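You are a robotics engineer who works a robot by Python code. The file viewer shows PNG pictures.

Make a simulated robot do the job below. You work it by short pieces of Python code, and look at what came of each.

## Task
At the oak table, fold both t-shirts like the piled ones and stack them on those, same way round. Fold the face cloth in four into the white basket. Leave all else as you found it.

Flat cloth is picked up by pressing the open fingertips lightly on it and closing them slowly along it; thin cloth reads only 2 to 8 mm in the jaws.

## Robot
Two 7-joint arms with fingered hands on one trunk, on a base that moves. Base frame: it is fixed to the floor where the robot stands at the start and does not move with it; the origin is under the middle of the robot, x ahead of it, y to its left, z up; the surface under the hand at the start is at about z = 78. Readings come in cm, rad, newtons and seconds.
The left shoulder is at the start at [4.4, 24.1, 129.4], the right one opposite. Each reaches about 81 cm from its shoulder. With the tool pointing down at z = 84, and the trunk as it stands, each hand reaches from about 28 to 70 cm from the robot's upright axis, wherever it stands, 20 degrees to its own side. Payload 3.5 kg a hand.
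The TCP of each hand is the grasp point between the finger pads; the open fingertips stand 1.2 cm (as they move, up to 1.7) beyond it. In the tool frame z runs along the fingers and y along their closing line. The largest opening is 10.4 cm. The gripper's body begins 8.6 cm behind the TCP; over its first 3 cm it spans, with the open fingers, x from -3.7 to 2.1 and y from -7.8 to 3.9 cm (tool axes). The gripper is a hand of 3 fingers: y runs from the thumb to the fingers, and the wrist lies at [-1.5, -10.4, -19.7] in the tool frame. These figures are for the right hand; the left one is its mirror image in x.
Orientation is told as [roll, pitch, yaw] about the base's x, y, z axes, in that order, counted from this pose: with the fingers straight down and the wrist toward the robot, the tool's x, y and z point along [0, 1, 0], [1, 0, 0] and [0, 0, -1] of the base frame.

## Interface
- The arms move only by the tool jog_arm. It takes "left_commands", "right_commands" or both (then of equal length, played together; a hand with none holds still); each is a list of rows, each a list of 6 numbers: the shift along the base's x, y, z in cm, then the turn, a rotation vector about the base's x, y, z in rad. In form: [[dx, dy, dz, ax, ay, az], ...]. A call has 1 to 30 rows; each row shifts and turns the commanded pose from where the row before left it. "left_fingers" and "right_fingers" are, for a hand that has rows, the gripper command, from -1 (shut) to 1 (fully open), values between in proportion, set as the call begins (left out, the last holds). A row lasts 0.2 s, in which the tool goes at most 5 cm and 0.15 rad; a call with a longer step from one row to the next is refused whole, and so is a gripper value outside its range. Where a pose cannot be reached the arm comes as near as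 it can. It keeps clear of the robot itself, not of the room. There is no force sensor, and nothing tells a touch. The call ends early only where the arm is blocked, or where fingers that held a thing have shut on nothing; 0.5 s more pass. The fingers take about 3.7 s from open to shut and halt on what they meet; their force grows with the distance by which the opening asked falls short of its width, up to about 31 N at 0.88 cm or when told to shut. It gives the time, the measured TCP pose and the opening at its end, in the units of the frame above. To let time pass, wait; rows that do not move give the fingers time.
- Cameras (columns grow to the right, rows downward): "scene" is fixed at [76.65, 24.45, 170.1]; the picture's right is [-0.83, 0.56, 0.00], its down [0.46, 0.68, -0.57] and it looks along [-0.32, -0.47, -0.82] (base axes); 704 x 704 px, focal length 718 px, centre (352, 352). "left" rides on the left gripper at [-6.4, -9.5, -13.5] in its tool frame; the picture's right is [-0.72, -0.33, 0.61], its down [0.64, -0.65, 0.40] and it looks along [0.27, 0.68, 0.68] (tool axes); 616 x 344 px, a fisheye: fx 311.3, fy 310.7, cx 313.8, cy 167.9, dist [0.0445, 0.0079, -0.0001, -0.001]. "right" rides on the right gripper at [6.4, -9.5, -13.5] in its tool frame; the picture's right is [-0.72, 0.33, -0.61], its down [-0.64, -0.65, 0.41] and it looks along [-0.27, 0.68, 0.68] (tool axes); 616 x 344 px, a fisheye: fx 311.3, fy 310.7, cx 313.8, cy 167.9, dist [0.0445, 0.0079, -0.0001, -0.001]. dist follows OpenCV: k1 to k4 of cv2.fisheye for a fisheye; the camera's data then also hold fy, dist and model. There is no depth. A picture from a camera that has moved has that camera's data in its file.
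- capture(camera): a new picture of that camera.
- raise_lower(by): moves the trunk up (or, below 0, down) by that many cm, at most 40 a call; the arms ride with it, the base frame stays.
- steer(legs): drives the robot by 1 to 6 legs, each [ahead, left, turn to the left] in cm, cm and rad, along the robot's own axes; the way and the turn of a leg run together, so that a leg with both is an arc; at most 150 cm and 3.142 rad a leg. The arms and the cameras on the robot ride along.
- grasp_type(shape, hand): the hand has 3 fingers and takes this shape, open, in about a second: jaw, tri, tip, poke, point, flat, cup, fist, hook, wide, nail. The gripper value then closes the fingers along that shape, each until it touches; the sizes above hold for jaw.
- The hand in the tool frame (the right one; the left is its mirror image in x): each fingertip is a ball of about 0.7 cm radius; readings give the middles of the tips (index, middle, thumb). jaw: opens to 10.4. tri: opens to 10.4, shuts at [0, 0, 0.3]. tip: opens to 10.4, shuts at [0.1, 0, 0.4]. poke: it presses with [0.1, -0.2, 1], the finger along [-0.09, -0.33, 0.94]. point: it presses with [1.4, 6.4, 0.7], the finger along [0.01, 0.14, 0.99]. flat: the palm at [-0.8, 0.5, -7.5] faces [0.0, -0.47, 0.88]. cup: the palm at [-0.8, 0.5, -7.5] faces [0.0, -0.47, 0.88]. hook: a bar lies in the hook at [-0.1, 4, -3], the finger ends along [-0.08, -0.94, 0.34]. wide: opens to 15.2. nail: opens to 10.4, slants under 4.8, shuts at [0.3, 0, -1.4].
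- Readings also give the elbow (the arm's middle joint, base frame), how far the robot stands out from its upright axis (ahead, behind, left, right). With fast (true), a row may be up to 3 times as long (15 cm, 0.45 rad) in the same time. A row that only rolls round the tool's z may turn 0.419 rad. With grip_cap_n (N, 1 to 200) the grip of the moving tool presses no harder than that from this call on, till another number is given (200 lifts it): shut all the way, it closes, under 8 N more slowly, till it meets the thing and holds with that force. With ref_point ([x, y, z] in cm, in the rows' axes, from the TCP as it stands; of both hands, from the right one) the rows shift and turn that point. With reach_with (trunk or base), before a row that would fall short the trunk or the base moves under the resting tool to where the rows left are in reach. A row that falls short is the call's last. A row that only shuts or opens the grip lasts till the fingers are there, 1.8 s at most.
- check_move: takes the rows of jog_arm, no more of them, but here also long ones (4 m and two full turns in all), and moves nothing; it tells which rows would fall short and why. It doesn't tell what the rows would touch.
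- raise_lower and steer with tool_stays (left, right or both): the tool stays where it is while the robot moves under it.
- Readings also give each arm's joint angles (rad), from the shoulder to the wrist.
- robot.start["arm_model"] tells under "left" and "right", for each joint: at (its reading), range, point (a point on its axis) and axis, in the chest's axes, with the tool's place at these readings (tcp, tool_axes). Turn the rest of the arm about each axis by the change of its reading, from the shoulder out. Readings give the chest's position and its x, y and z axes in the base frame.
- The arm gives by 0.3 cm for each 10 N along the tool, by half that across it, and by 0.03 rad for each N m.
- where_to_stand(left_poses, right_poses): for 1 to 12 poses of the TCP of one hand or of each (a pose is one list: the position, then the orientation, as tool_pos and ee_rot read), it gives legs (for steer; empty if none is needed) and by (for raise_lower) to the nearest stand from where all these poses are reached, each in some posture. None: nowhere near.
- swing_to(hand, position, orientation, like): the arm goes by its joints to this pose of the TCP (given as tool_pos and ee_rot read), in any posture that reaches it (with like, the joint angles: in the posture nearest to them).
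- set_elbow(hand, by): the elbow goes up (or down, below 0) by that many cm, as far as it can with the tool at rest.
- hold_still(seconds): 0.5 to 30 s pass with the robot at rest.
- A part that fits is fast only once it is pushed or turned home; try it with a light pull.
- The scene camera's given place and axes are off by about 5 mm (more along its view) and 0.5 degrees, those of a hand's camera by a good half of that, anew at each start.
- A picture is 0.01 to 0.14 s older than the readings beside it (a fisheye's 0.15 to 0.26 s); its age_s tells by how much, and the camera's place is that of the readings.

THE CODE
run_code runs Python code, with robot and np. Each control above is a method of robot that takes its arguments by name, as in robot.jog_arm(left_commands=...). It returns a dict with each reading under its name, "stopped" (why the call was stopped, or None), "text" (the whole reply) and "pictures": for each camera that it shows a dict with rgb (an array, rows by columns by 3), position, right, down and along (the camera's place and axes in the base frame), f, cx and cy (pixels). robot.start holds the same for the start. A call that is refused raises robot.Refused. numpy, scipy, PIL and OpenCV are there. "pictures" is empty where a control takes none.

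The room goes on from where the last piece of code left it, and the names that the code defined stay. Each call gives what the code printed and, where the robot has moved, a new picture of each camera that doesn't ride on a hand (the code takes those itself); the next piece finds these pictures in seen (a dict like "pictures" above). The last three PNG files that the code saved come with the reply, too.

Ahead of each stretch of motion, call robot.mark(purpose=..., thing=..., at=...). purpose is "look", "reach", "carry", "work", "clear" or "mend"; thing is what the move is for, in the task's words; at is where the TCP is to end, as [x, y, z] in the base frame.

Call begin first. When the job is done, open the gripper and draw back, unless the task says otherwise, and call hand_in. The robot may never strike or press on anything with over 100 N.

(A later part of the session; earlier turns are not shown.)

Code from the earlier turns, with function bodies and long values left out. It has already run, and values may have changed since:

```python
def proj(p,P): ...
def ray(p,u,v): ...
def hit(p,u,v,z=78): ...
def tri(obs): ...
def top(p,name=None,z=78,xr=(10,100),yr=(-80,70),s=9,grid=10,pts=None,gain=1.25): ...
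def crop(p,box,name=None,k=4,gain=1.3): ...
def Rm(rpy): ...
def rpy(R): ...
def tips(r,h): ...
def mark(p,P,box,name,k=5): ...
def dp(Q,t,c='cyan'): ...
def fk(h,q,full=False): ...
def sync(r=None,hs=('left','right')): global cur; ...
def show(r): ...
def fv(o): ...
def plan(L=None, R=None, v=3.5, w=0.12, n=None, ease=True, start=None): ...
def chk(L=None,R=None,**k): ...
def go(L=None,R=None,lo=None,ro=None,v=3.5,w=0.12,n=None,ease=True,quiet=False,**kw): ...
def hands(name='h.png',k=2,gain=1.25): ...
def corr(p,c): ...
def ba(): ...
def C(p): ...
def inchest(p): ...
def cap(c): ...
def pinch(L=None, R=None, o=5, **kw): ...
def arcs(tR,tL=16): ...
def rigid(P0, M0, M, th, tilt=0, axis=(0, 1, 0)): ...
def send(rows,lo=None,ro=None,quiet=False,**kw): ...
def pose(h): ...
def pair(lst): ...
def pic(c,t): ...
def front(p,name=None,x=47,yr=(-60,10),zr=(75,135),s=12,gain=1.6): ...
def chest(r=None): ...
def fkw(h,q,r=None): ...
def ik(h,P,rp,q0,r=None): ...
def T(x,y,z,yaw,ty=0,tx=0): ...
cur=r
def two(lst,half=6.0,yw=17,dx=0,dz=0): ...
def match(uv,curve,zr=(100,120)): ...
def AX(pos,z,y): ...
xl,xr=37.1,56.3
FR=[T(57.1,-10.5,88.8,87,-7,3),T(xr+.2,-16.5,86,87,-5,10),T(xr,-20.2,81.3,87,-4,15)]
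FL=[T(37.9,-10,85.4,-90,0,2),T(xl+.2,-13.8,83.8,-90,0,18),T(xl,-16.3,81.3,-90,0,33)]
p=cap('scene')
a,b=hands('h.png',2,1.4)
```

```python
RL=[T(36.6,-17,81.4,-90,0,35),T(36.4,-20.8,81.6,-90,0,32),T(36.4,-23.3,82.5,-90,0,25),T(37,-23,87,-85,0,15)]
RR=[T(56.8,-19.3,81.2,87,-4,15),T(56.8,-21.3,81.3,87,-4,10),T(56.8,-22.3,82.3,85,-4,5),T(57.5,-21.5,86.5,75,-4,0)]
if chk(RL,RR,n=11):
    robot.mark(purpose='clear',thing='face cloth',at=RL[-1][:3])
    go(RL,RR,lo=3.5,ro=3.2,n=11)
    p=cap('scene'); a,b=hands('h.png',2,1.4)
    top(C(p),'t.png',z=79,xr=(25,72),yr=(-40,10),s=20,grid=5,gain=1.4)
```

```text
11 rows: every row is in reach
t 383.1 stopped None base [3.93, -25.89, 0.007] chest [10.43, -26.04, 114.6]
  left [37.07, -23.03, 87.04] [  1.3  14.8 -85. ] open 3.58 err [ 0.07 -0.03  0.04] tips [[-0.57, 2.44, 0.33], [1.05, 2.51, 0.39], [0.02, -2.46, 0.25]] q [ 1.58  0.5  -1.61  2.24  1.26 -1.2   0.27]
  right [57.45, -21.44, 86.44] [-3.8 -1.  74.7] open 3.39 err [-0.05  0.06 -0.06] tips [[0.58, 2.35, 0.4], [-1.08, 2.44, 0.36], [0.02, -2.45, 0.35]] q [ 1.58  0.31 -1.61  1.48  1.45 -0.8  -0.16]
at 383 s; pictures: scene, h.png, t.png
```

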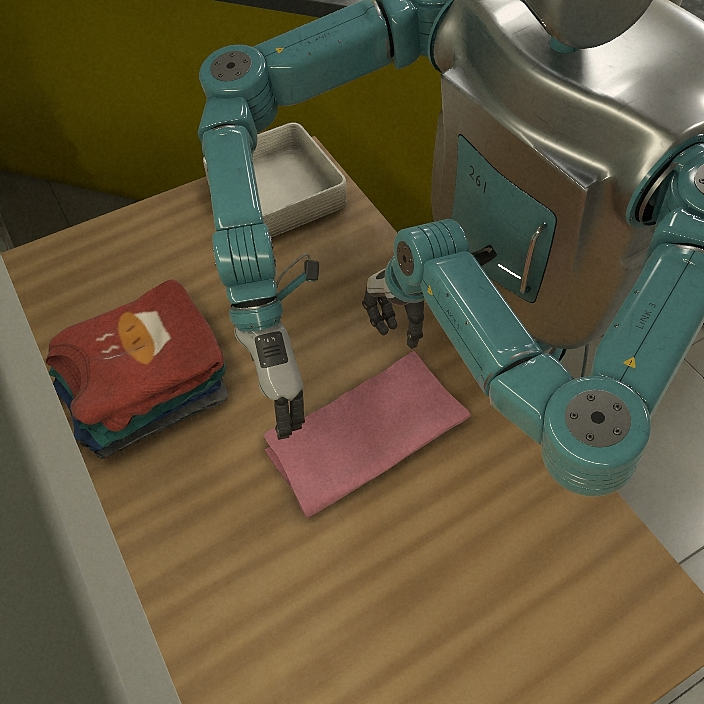

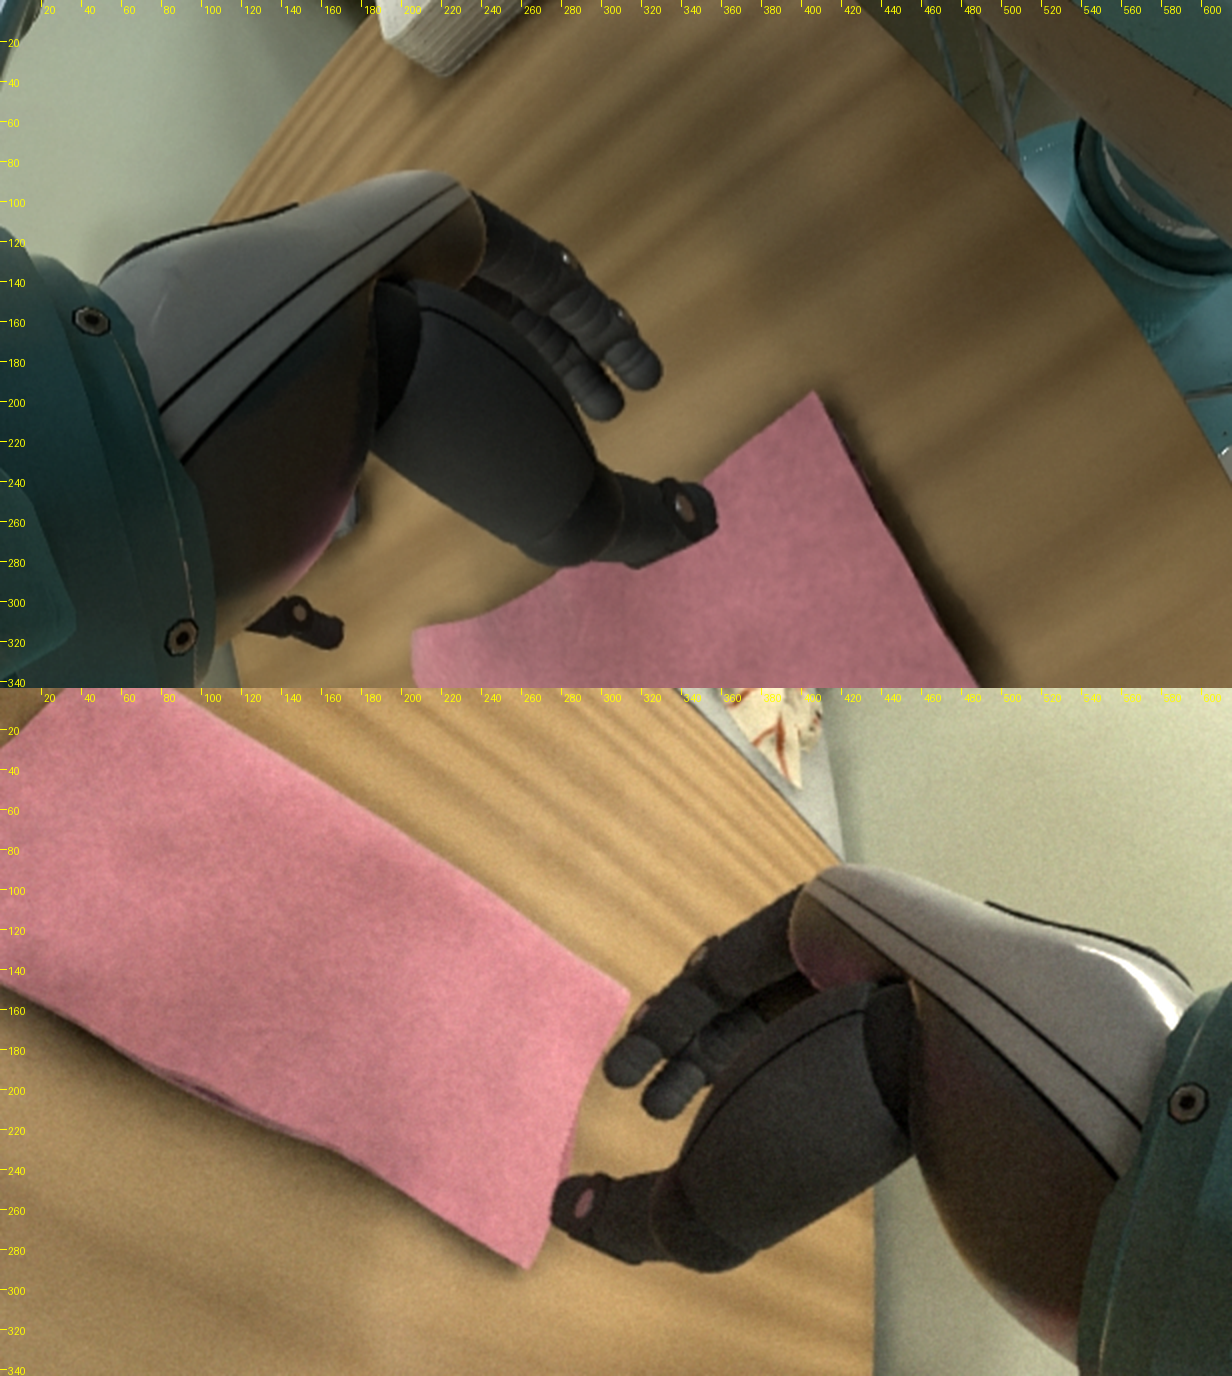

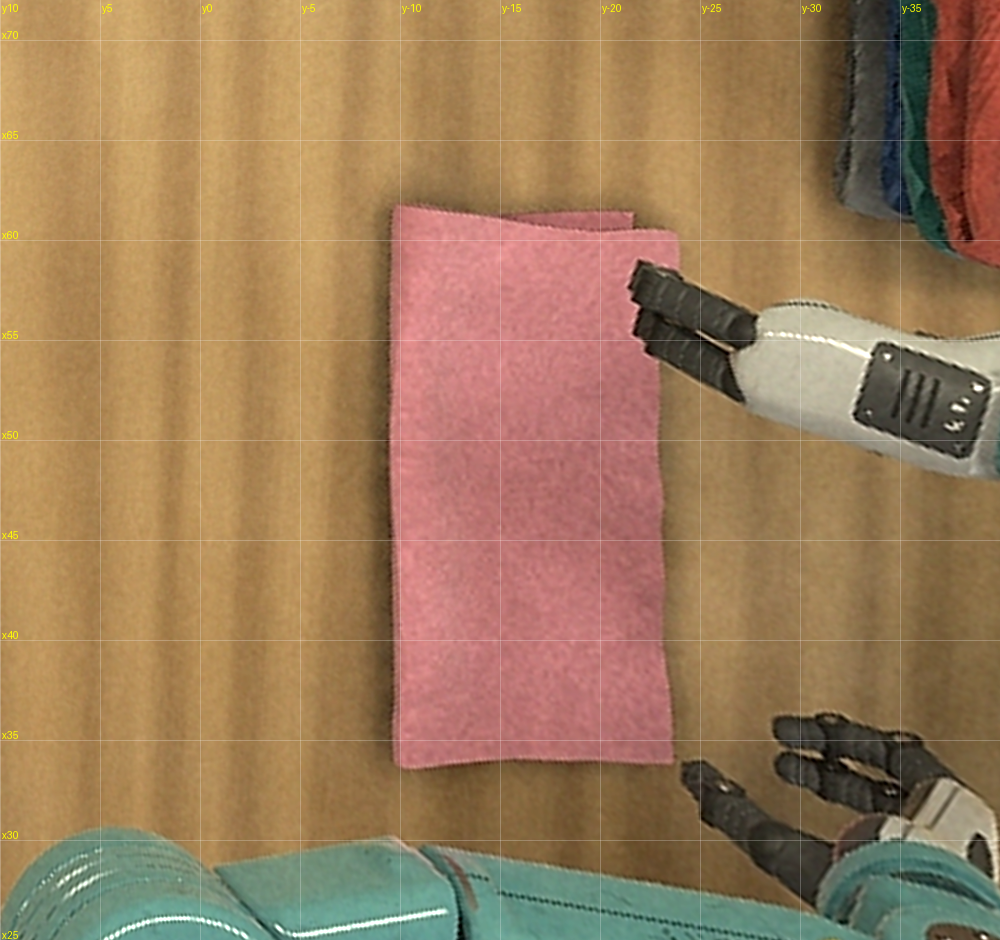

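```python
park=[T(38,-10,92,-70,0,8),T(40,6,95,-50,-5)]
for yw,te in ((10,-15),(10,0),(20,-10),(20,0),(25,10)):
    WR=[T(59,-18,86,30,2),T(60,-16.3,83.5,yw*.3,5),T(60,-16.3,79.45,yw*.3,5),T(57.3,-16.3,79.45,yw*.3,12),T(54.5,-16.3,86,yw*.5,5),T(47.5,-16.3,88.5,yw*.7,te*.3),T(41,-16.3,86,yw,te*.7),T(38.3,-16.3,82,yw,te),T(34,-16.3,82,yw,te+12)]
    print(yw,te,end=' '); chk(park,WR)
```

```text
10 -15 25 rows: right hand would fall short: row 22, 23, 24, 25 (row 22: the arm would meet the robot's body; short by 3.8 cm and 0.052 rad; the last pose is in reach with the trunk moved by 15.0 cm; with reach_with the robot looks for a place from which the rows are in reach)
10 0 25 rows: every row is in reach
20 -10 25 rows: right hand would fall short: row 22, 23, 24, 25 (row 22: the arm would meet the robot's body; short by 2.2 cm and 0.017 rad; the last pose is in reach with the trunk moved by 10.0 cm; with reach_with the robot looks for a place from which the rows are in reach)
20 0 25 rows: every row is in reach
25 10 25 rows: every row is in reach
at 383 s; pictures: scene
```

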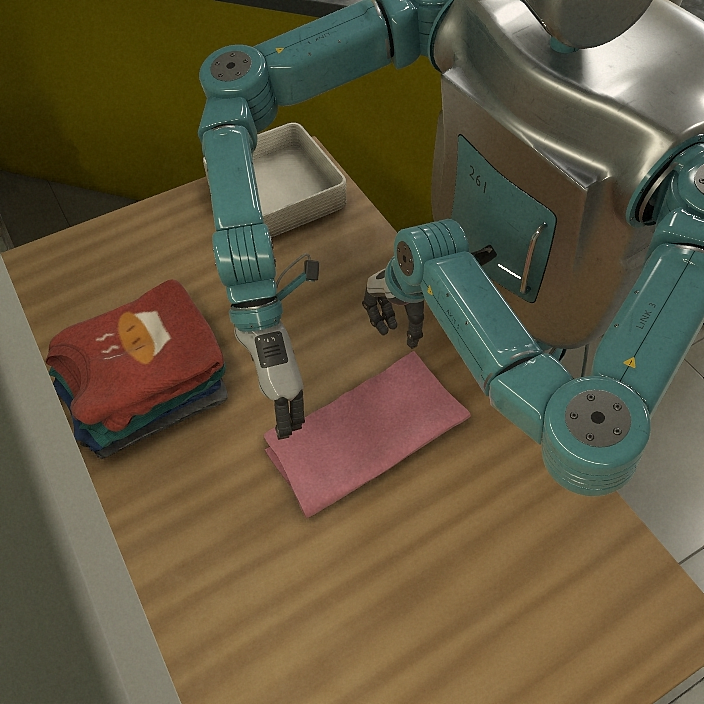

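```python
WR=[T(59,-18.5,86,35,2),T(59.6,-16.2,82.5,-3,5),T(59.6,-16.2,79.45,-3,5)]
FR=[T(54.5,-16.2,85,-2,8),T(47.5,-16.2,87.5,0,3),T(41,-16.2,85.5,3,0),T(38.8,-16.2,82,3,0),T(34,-16.2,82,3,14)]
if chk(park,WR+[T(56.95,-16.05,79.45,-3,12)]+FR,w=0.14):
    robot.mark(purpose='reach',thing='face cloth',at=WR[-1][:3])
    go(park,WR[:2],ro=5.5,w=0.14,quiet=True)
    go(None,WR[2:],n=4)
    b=cap('right'); crop(b,(0,0,616,344),'c0.png',k=2,gain=1.3)
    print(np.round(tips(cur,'right'),2))
```

```text
22 rows: every row is in reach
!! fell short ['left', 'right'] ['left hand out of reach, approached as far as the arm can: row 8 (row 8: joint 4 at its end (1 is at the shoulder); short by 3.0 cm and 0.087 rad)', "left joints allow a turn about the tool's z of: [3.665, 0.0]", "right joints allow a turn about the tool's z of: [1.047, -1.396]", 'trunk travel left (down, up): [-24.0, 51.4]']
t 386.5 stopped None base [3.93, -25.89, 0.007] chest [10.42, -26.05, 114.62]
  left [38.5, -7.63, 92.58] [  2.8   5.8 -66.7] open 3.58 err [-0.01 -0.01  0.  ] tips [[-0.57, 2.44, 0.33], [1.05, 2.51, 0.39], [0.02, -2.46, 0.25]] q [ 1.62  1.25 -1.48  2.51  1.43 -1.05  0.09]
  right [59.55, -16.19, 79.5] [-0.2  4.9 -2.7] open 5.38 err [-0.05  0.01  0.05] tips [[0.58, 3.41, 0.29], [-1.07, 3.48, 0.44], [-0.08, -3.51, 0.33]] q [ 1.44 -0.14 -1.64  1.11  0.74 -1.31  1.45]
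[[ 62.95 -15.77  78.92]
 [ 62.93 -17.42  78.77]
 [ 56.02 -16.11  79.47]]
at 386 s; pictures: scene, c0.png
```

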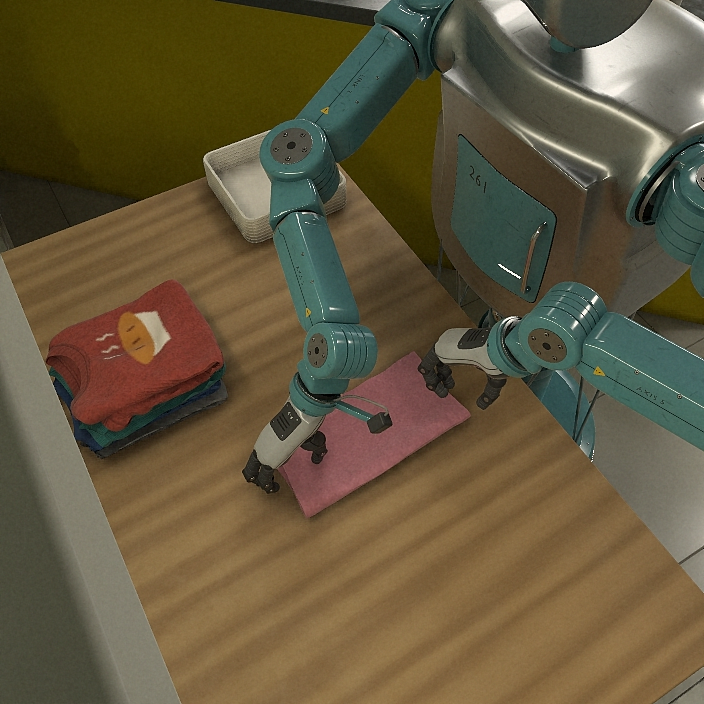

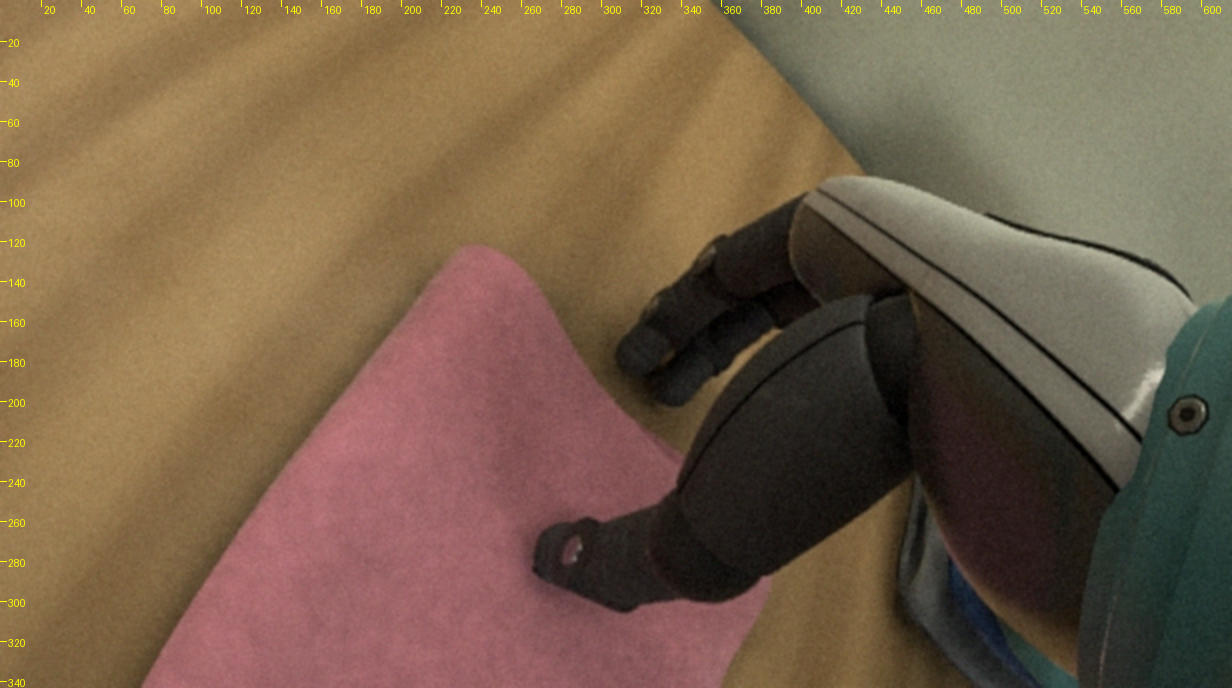

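```python
import inspect
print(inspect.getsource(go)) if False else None
p=cap('scene')
crop(p,(0,0,704,704),'s.png',1.5,1.0)
a,b=hands('h.png',1.5,1.0)
print(pose('left'),pose('right'))
show(cur)
```

```text
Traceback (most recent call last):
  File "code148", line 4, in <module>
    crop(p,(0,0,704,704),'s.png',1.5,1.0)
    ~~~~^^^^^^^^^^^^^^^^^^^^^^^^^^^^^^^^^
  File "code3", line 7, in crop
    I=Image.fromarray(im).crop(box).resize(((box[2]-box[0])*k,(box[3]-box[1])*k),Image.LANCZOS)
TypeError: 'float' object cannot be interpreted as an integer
at 386 s; pictures: none, as the robot has not moved
```

```python
p=cap('scene')
crop(p,(0,0,704,704),'s.png',2,1.0)
a,b=hands('h.png',2,1.0)
print(pose('left'),pose('right'))
show(cur)
```

```text
[np.float64(38.51), np.float64(-7.62), np.float64(92.58), np.float64(2.80749319614103), np.float64(5.672282171795161), np.float64(-66.57769579420166)] [np.float64(59.6), np.float64(-16.2), np.float64(79.45), np.float64(-0.26234424606997403), np.float64(4.9931302621544384), np.float64(-3.011438459678644)]
t 386.5 stopped None base [3.93, -25.89, 0.007] chest [10.42, -26.05, 114.62]
  left [38.5, -7.63, 92.58] [  2.8   5.8 -66.7] open 3.58 err [-0.01 -0.01  0.  ] tips [[-0.57, 2.44, 0.33], [1.05, 2.51, 0.39], [0.02, -2.46, 0.25]] q [ 1.62  1.25 -1.48  2.51  1.43 -1.05  0.09]
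  right [59.55, -16.19, 79.5] [-0.2  4.9 -2.7] open 5.38 err [-0.05  0.01  0.05] tips [[0.58, 3.41, 0.29], [-1.07, 3.48, 0.44], [-0.08, -3.51, 0.33]] q [ 1.44 -0.14 -1.64  1.11  0.74 -1.31  1.45]
at 386 s; pictures: s.png, h.png
```

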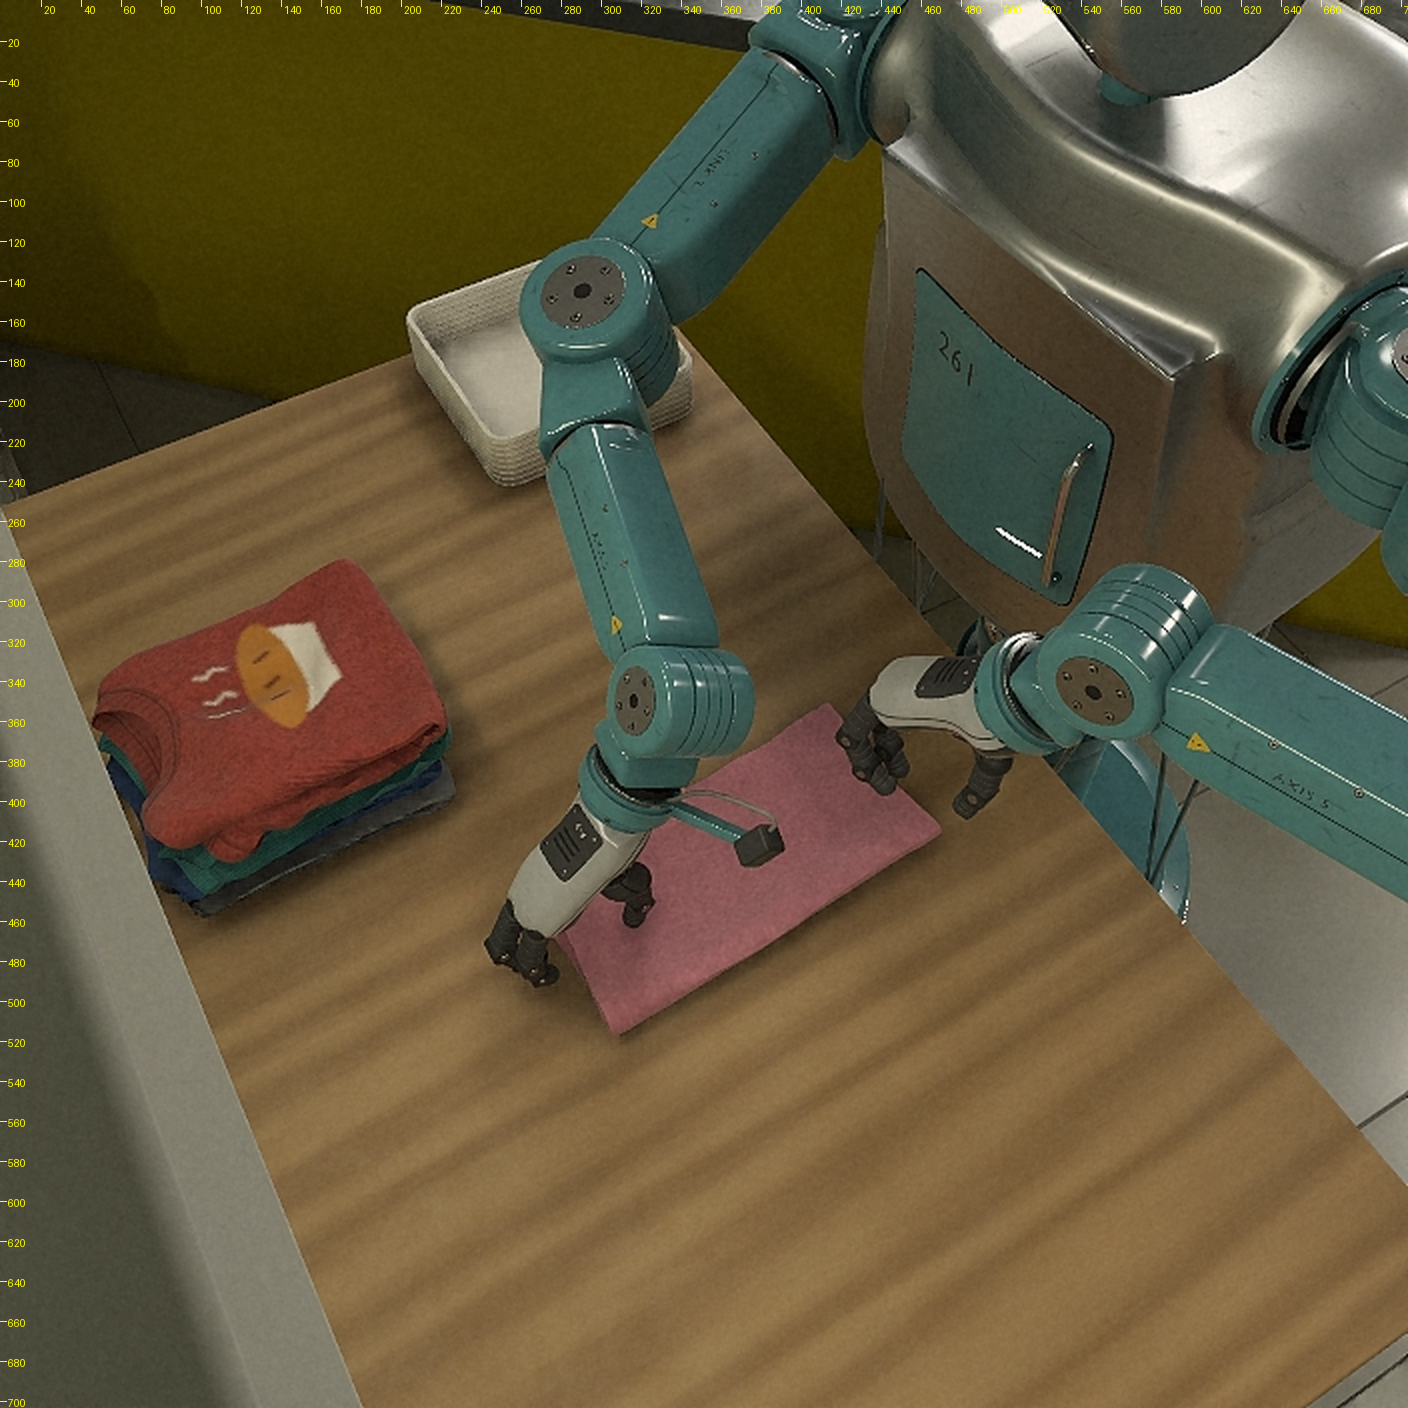

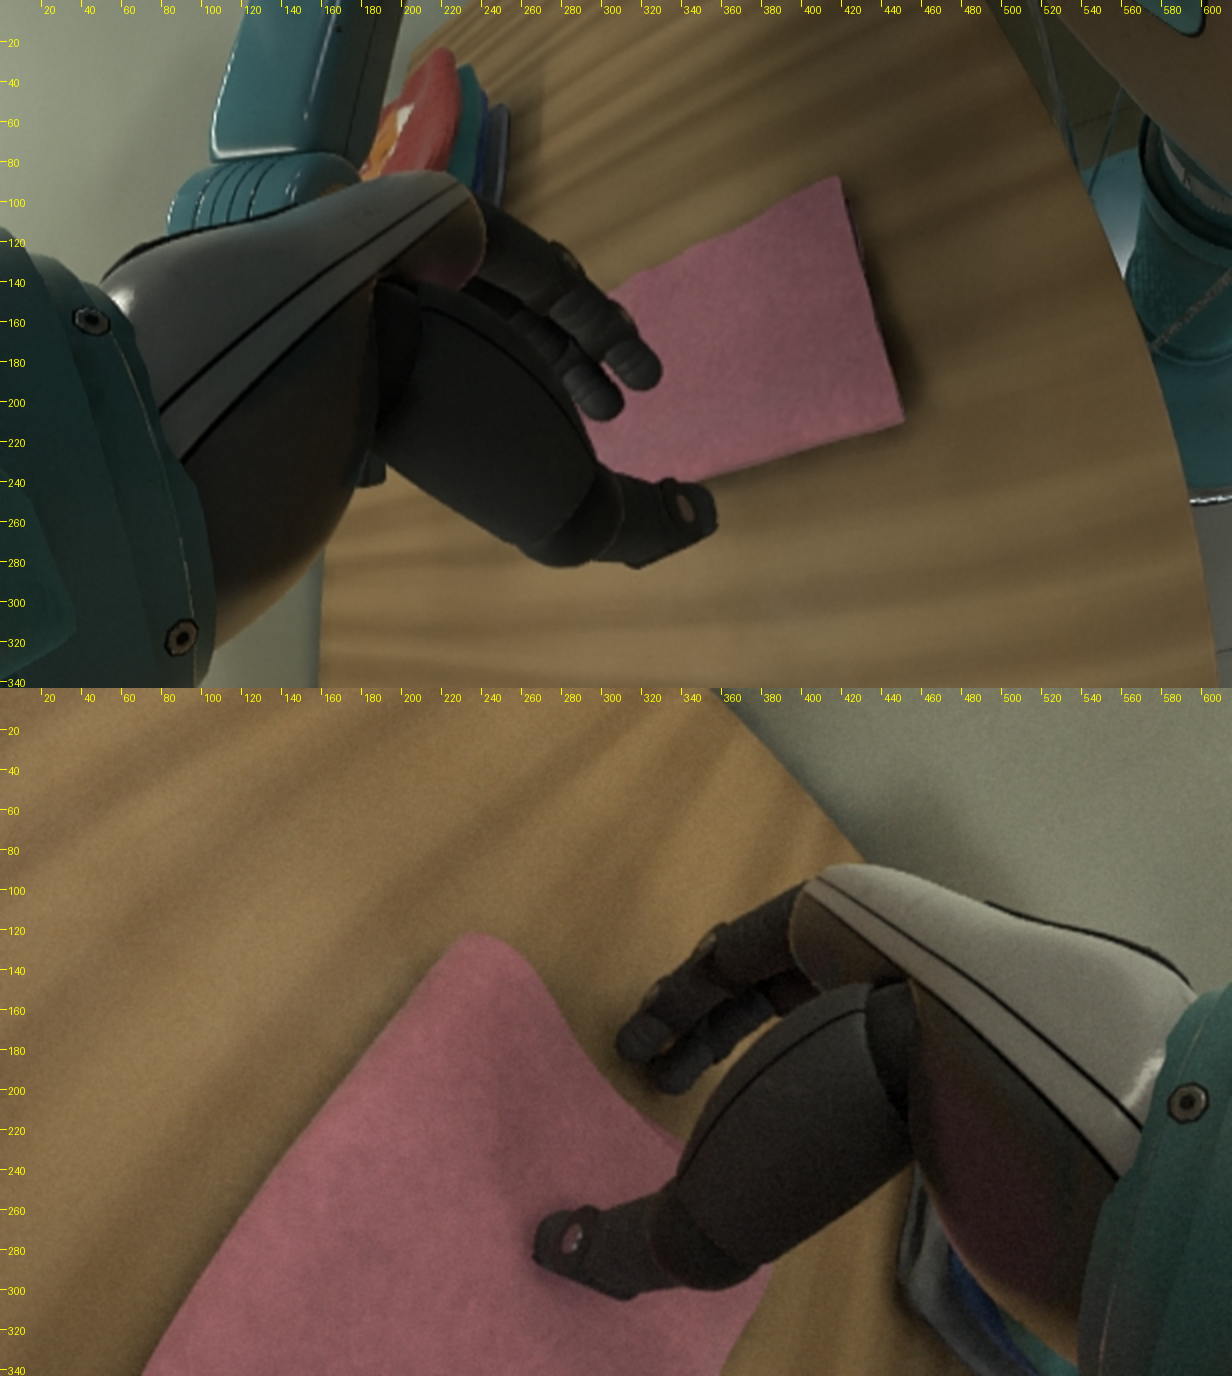

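```python
Lw=[T(50,9,93,-45,0)]
Rw=[T(56.95,-16.05,79.45,-3,12)]
print(chk(Lw,Rw,n=11,ease=False))
import inspect
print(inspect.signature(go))
```

```text
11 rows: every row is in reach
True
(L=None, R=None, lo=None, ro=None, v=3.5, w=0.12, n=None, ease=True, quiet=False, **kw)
at 386 s; pictures: scene
```

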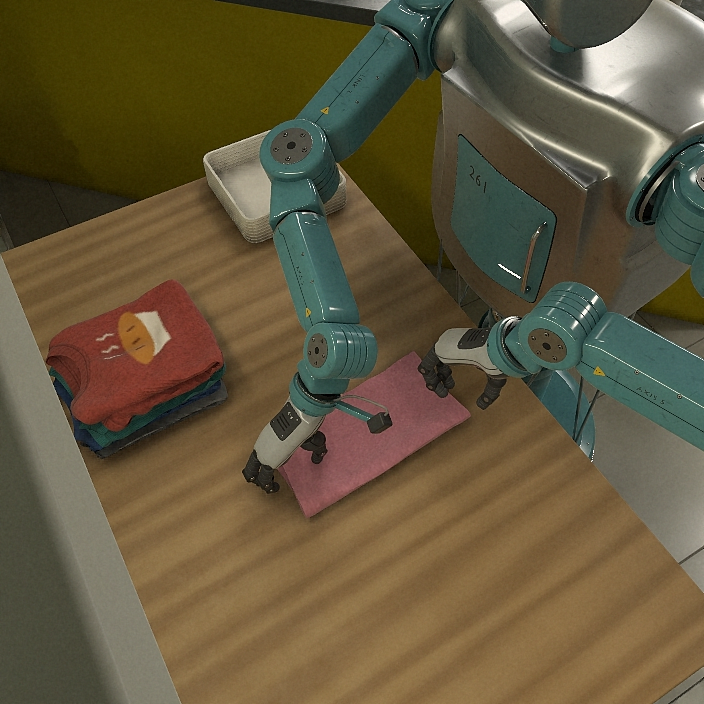

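```python
robot.mark(purpose='reach',thing='face cloth',at=[56.95,-16.05,79.45])
r=go(Lw,Rw,ro=0,n=11,ease=False)
a,b=hands('h.png',2,1.0)
p=cap('scene'); crop(p,(220,330,500,560),'s.png',4,1.2)
```

```text
t 389.2 stopped None base [3.93, -25.89, 0.007] chest [10.42, -26.05, 114.61]
  left [49.96, 9.01, 93.04] [ -0.1   0.1 -45.2] open 3.58 err [-0.04  0.01  0.04] tips [[-0.57, 2.44, 0.33], [1.05, 2.51, 0.39], [0.02, -2.46, 0.25]] q [ 1.54  1.48 -1.4   1.96  1.77 -0.94 -0.39]
  right [56.91, -16.09, 79.48] [-0.7 12.  -2.6] open 0.06 err [-0.04 -0.04  0.03] tips [[0.67, 0.42, 0.5], [-1.03, 0.54, 0.4], [0.06, -2.0, 0.41]] q [ 1.44 -0.14 -1.59  1.12  0.84 -1.38  1.4 ]
at 390 s; pictures: scene, h.png, s.png
```

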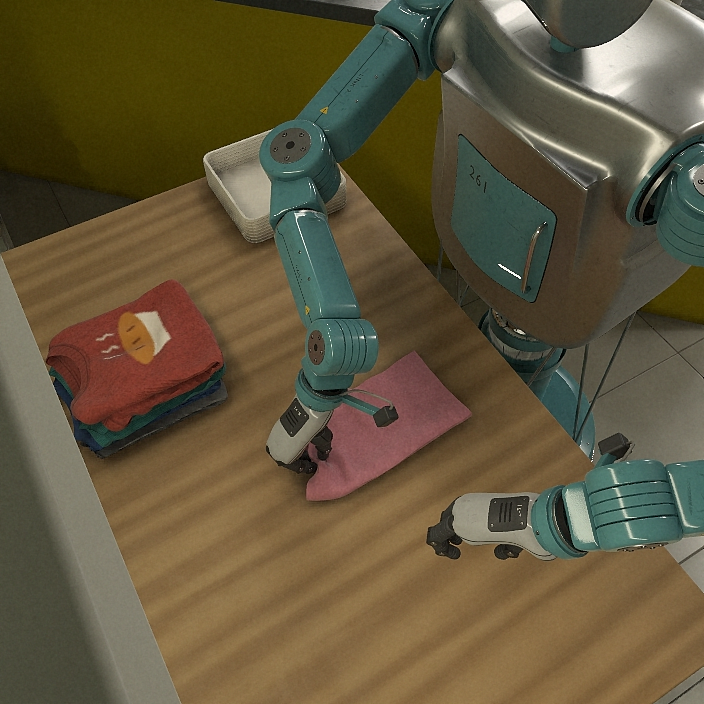

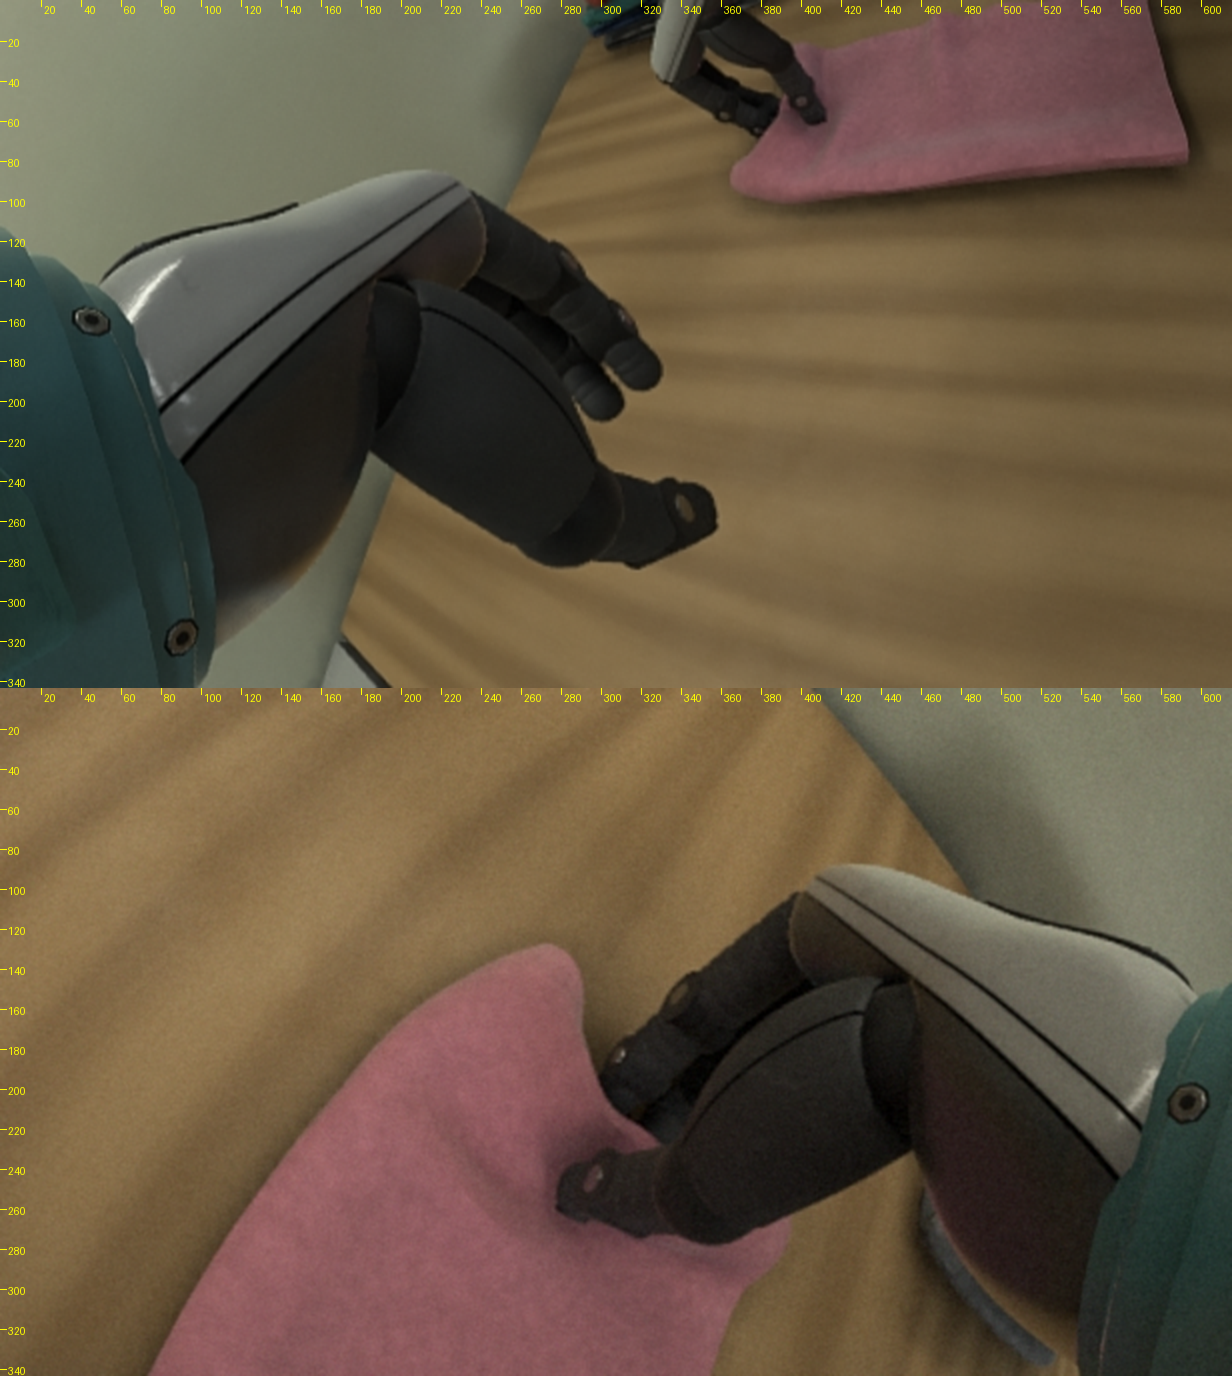

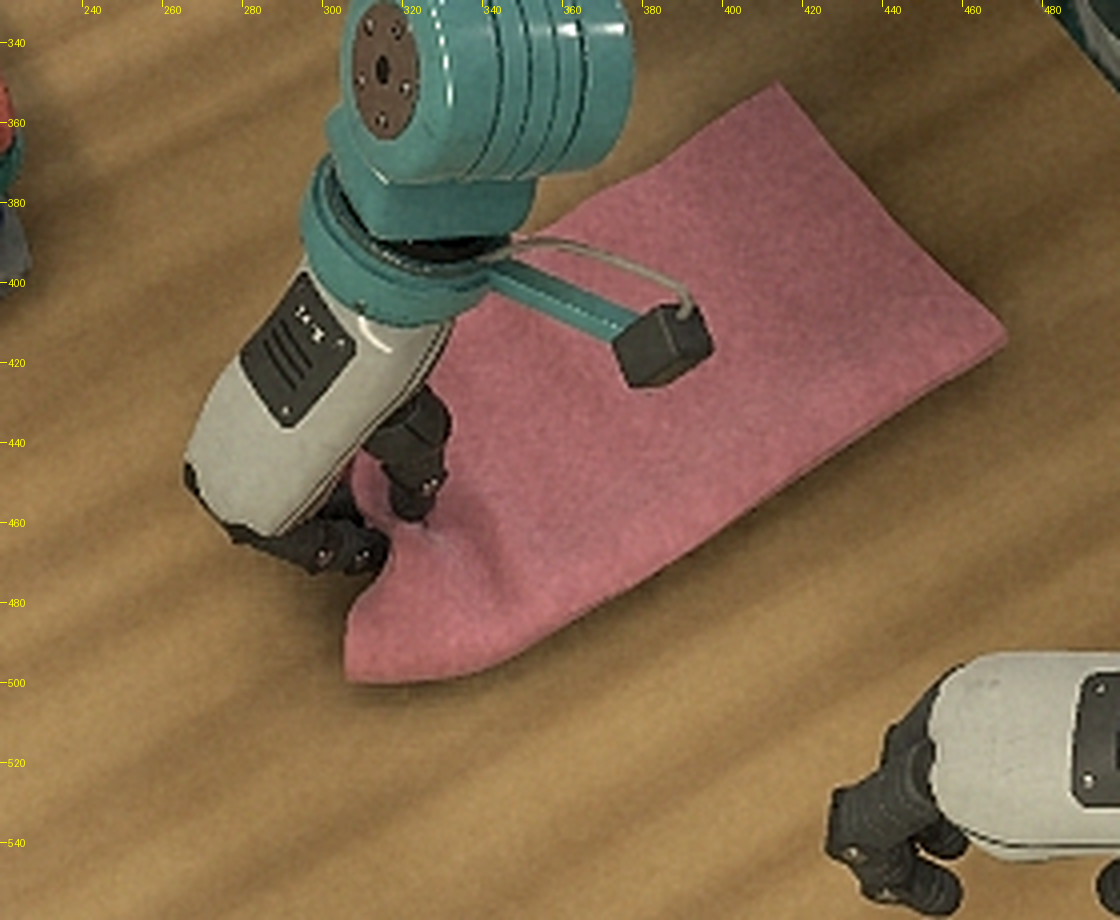

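```python
crop(a,(300,0,460,120),'z.png',7,1.6)
FR=[T(54.5,-16.2,85,-2,8),T(47.5,-16.2,87.5,0,3),T(41,-16.2,85.5,3,0),T(38.8,-16.2,82,3,0)]
print(chk(None,FR))
```

```text
9 rows: every row is in reach
True
at 390 s; pictures: scene, z.png
```

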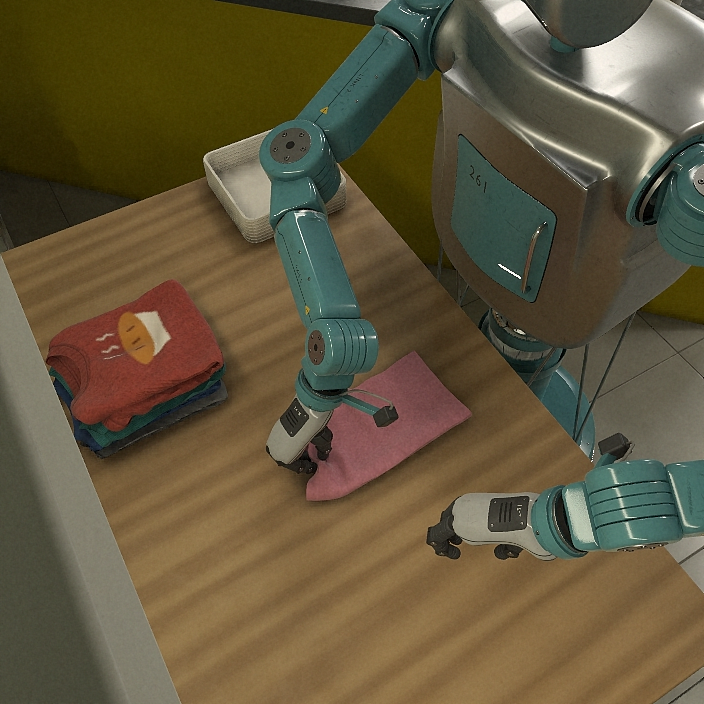

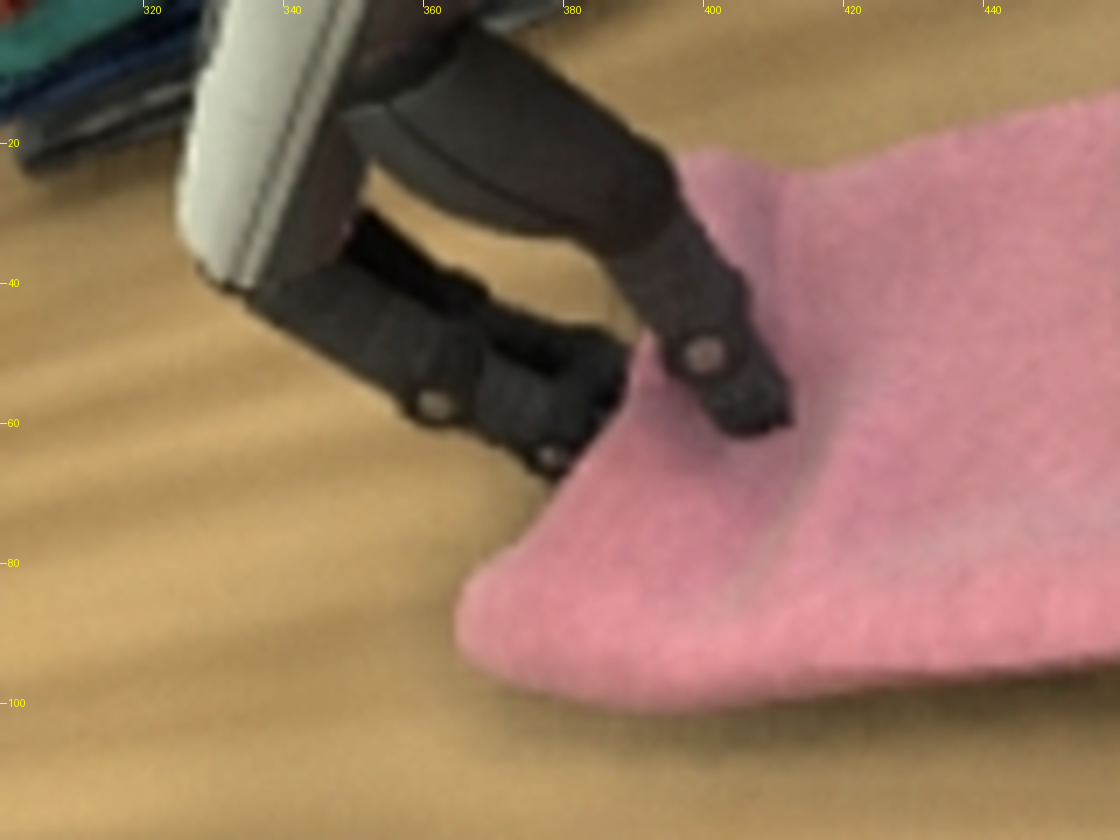

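```python
robot.mark(purpose='work',thing='face cloth',at=[41.5,-16.2,85])
r=go(None,[T(54.5,-16.2,85,-2,8),T(48,-16.2,87.5,0,3),T(42,-16.2,85.5,2,0)],v=2.2)
a,b=hands('h.png',2,1.2)
p=cap('scene'); crop(p,(280,300,520,520),'s.png',4,1.2)
```

```text
t 392.4 stopped None base [3.93, -25.89, 0.007] chest [10.45, -26.05, 114.59]
  left [49.96, 8.97, 93.02] [  0.    0.1 -45.2] open 3.58 err [-0.04 -0.03  0.02] tips [[-0.57, 2.44, 0.33], [1.05, 2.51, 0.39], [0.02, -2.46, 0.25]] q [ 1.55  1.48 -1.4   1.97  1.77 -0.94 -0.38]
  right [41.89, -16.29, 85.47] [-0.3  0.3  2.3] open 0.0 err [-0.11 -0.09 -0.03] tips [[0.2, 0.19, 0.3], [-1.03, 0.24, 0.48], [-0.13, -1.71, 0.49]] q [ 1.46 -0.09 -1.67  1.91  0.67 -1.83  1.88]
at 393 s; pictures: scene, h.png, s.png
```

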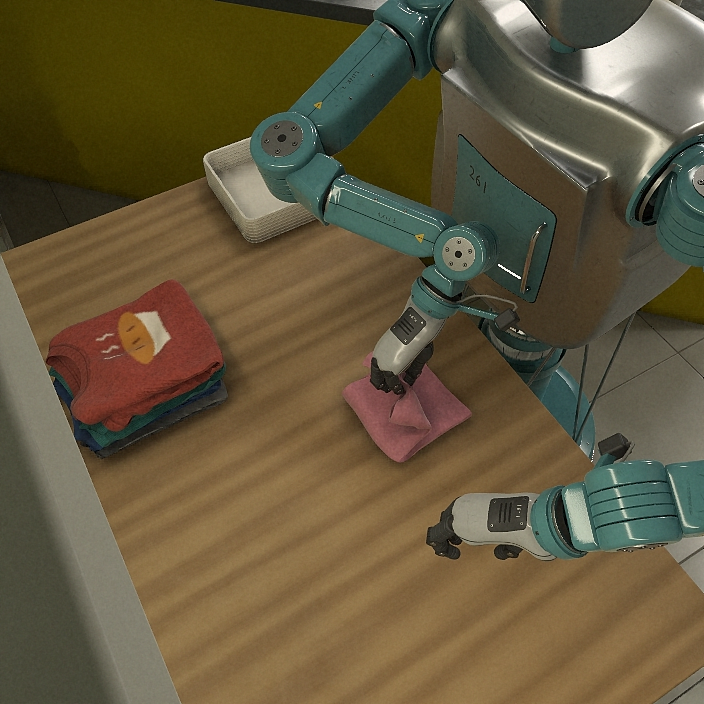

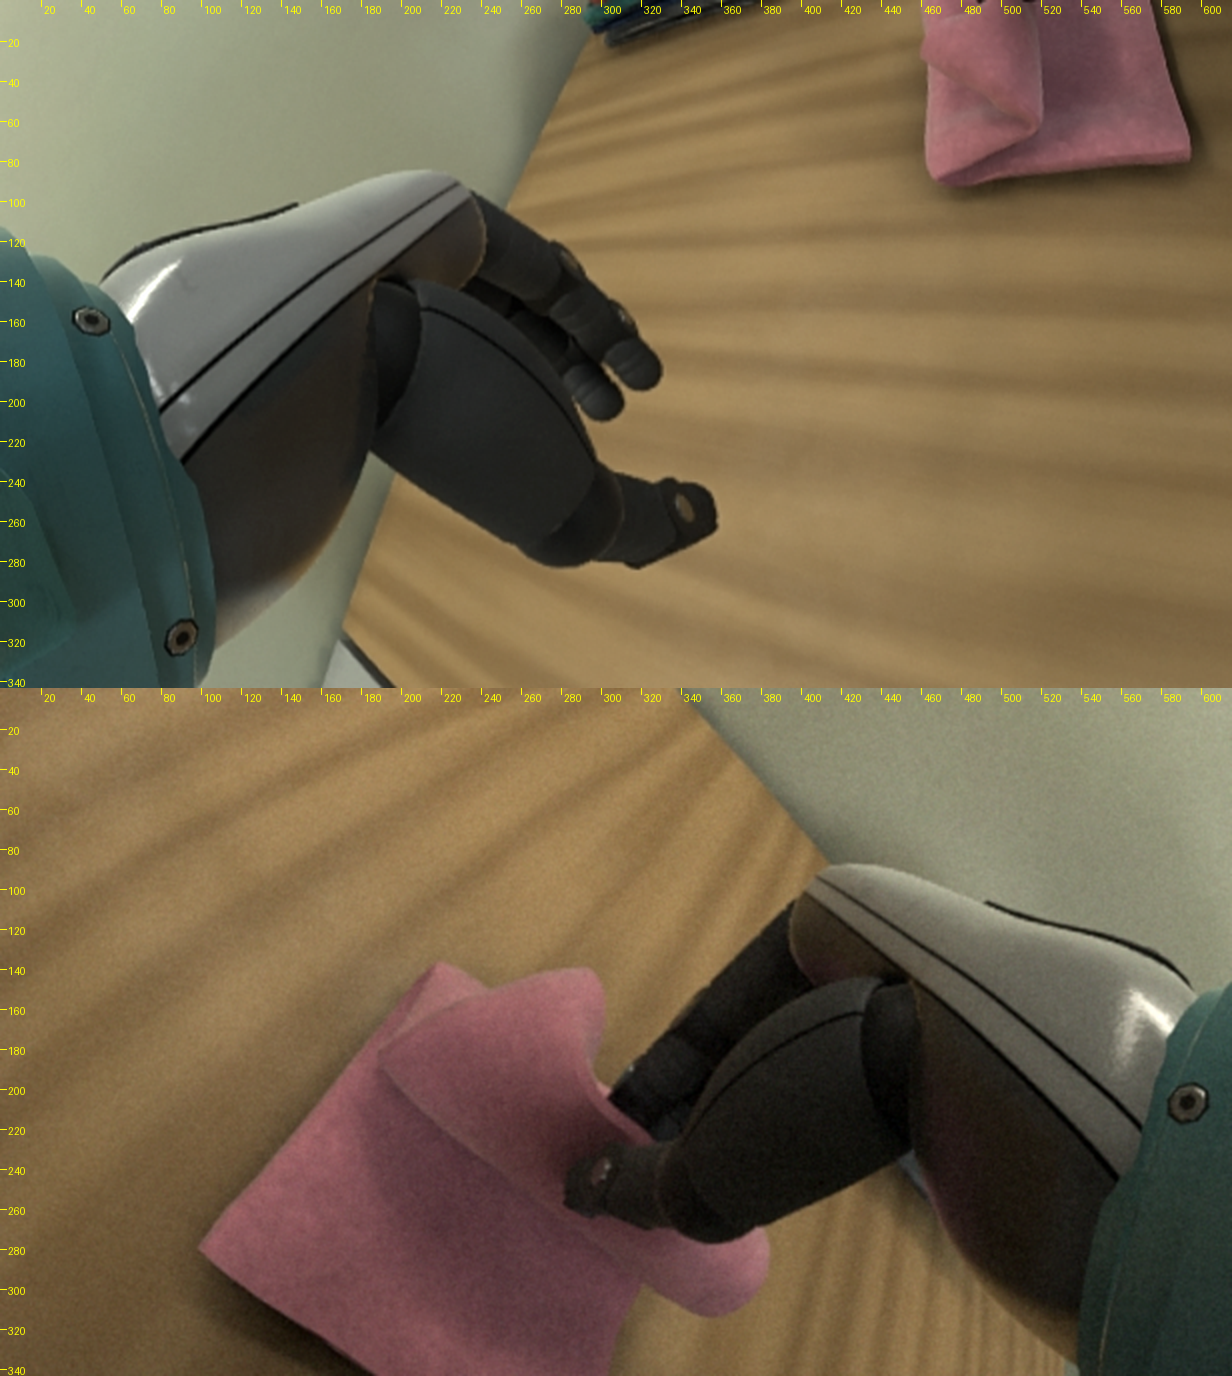

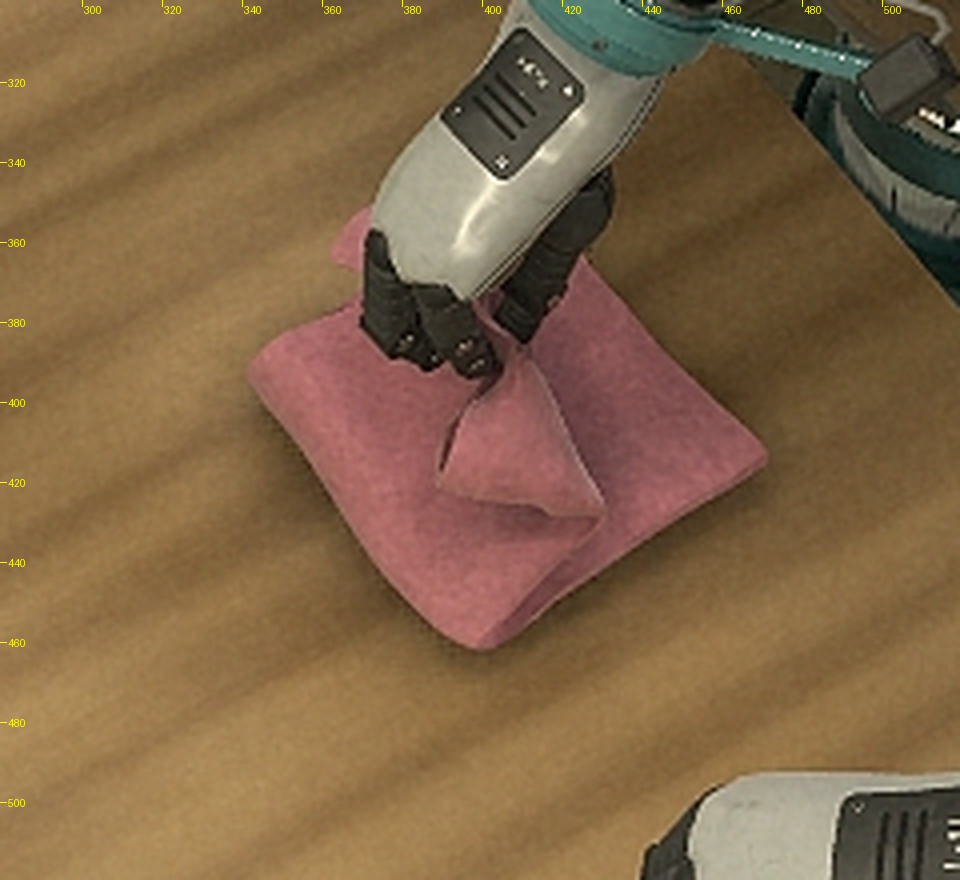

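```python
top(C(p),'t.png',79.2,(28,58),(-30,-2),30,2,1.2)
for uv,z in [((471,414),78.8),((399,461),79.3),((341,392),79.3)]:
    print(uv,hit(C(p),*uv,z))
print('kink',tri([(C(p),430,429),(C(a),519,63),(C(b),188,184)]))
print('corner',tri([(C(p),389,421),(C(a),461,29),(C(b),297,140)]))
print('crease L',tri([(C(p),399,461),(C(a),468,91),(C(b),218,137)]))
print('near L',tri([(C(p),471,414),(C(a),594,76),(C(b),98,280)]))
```

```text
Traceback (most recent call last):
  File "code154", line 1, in <module>
    top(C(p),'t.png',79.2,(28,58),(-30,-2),30,2,1.2)
    ~~~^^^^^^^^^^^^^^^^^^^^^^^^^^^^^^^^^^^^^^^^^^^^^
  File "code2", line 44, in top
    for q in pts:
             ^^^
TypeError: 'float' object is not iterable
at 393 s; pictures: none, as the robot has not moved
```

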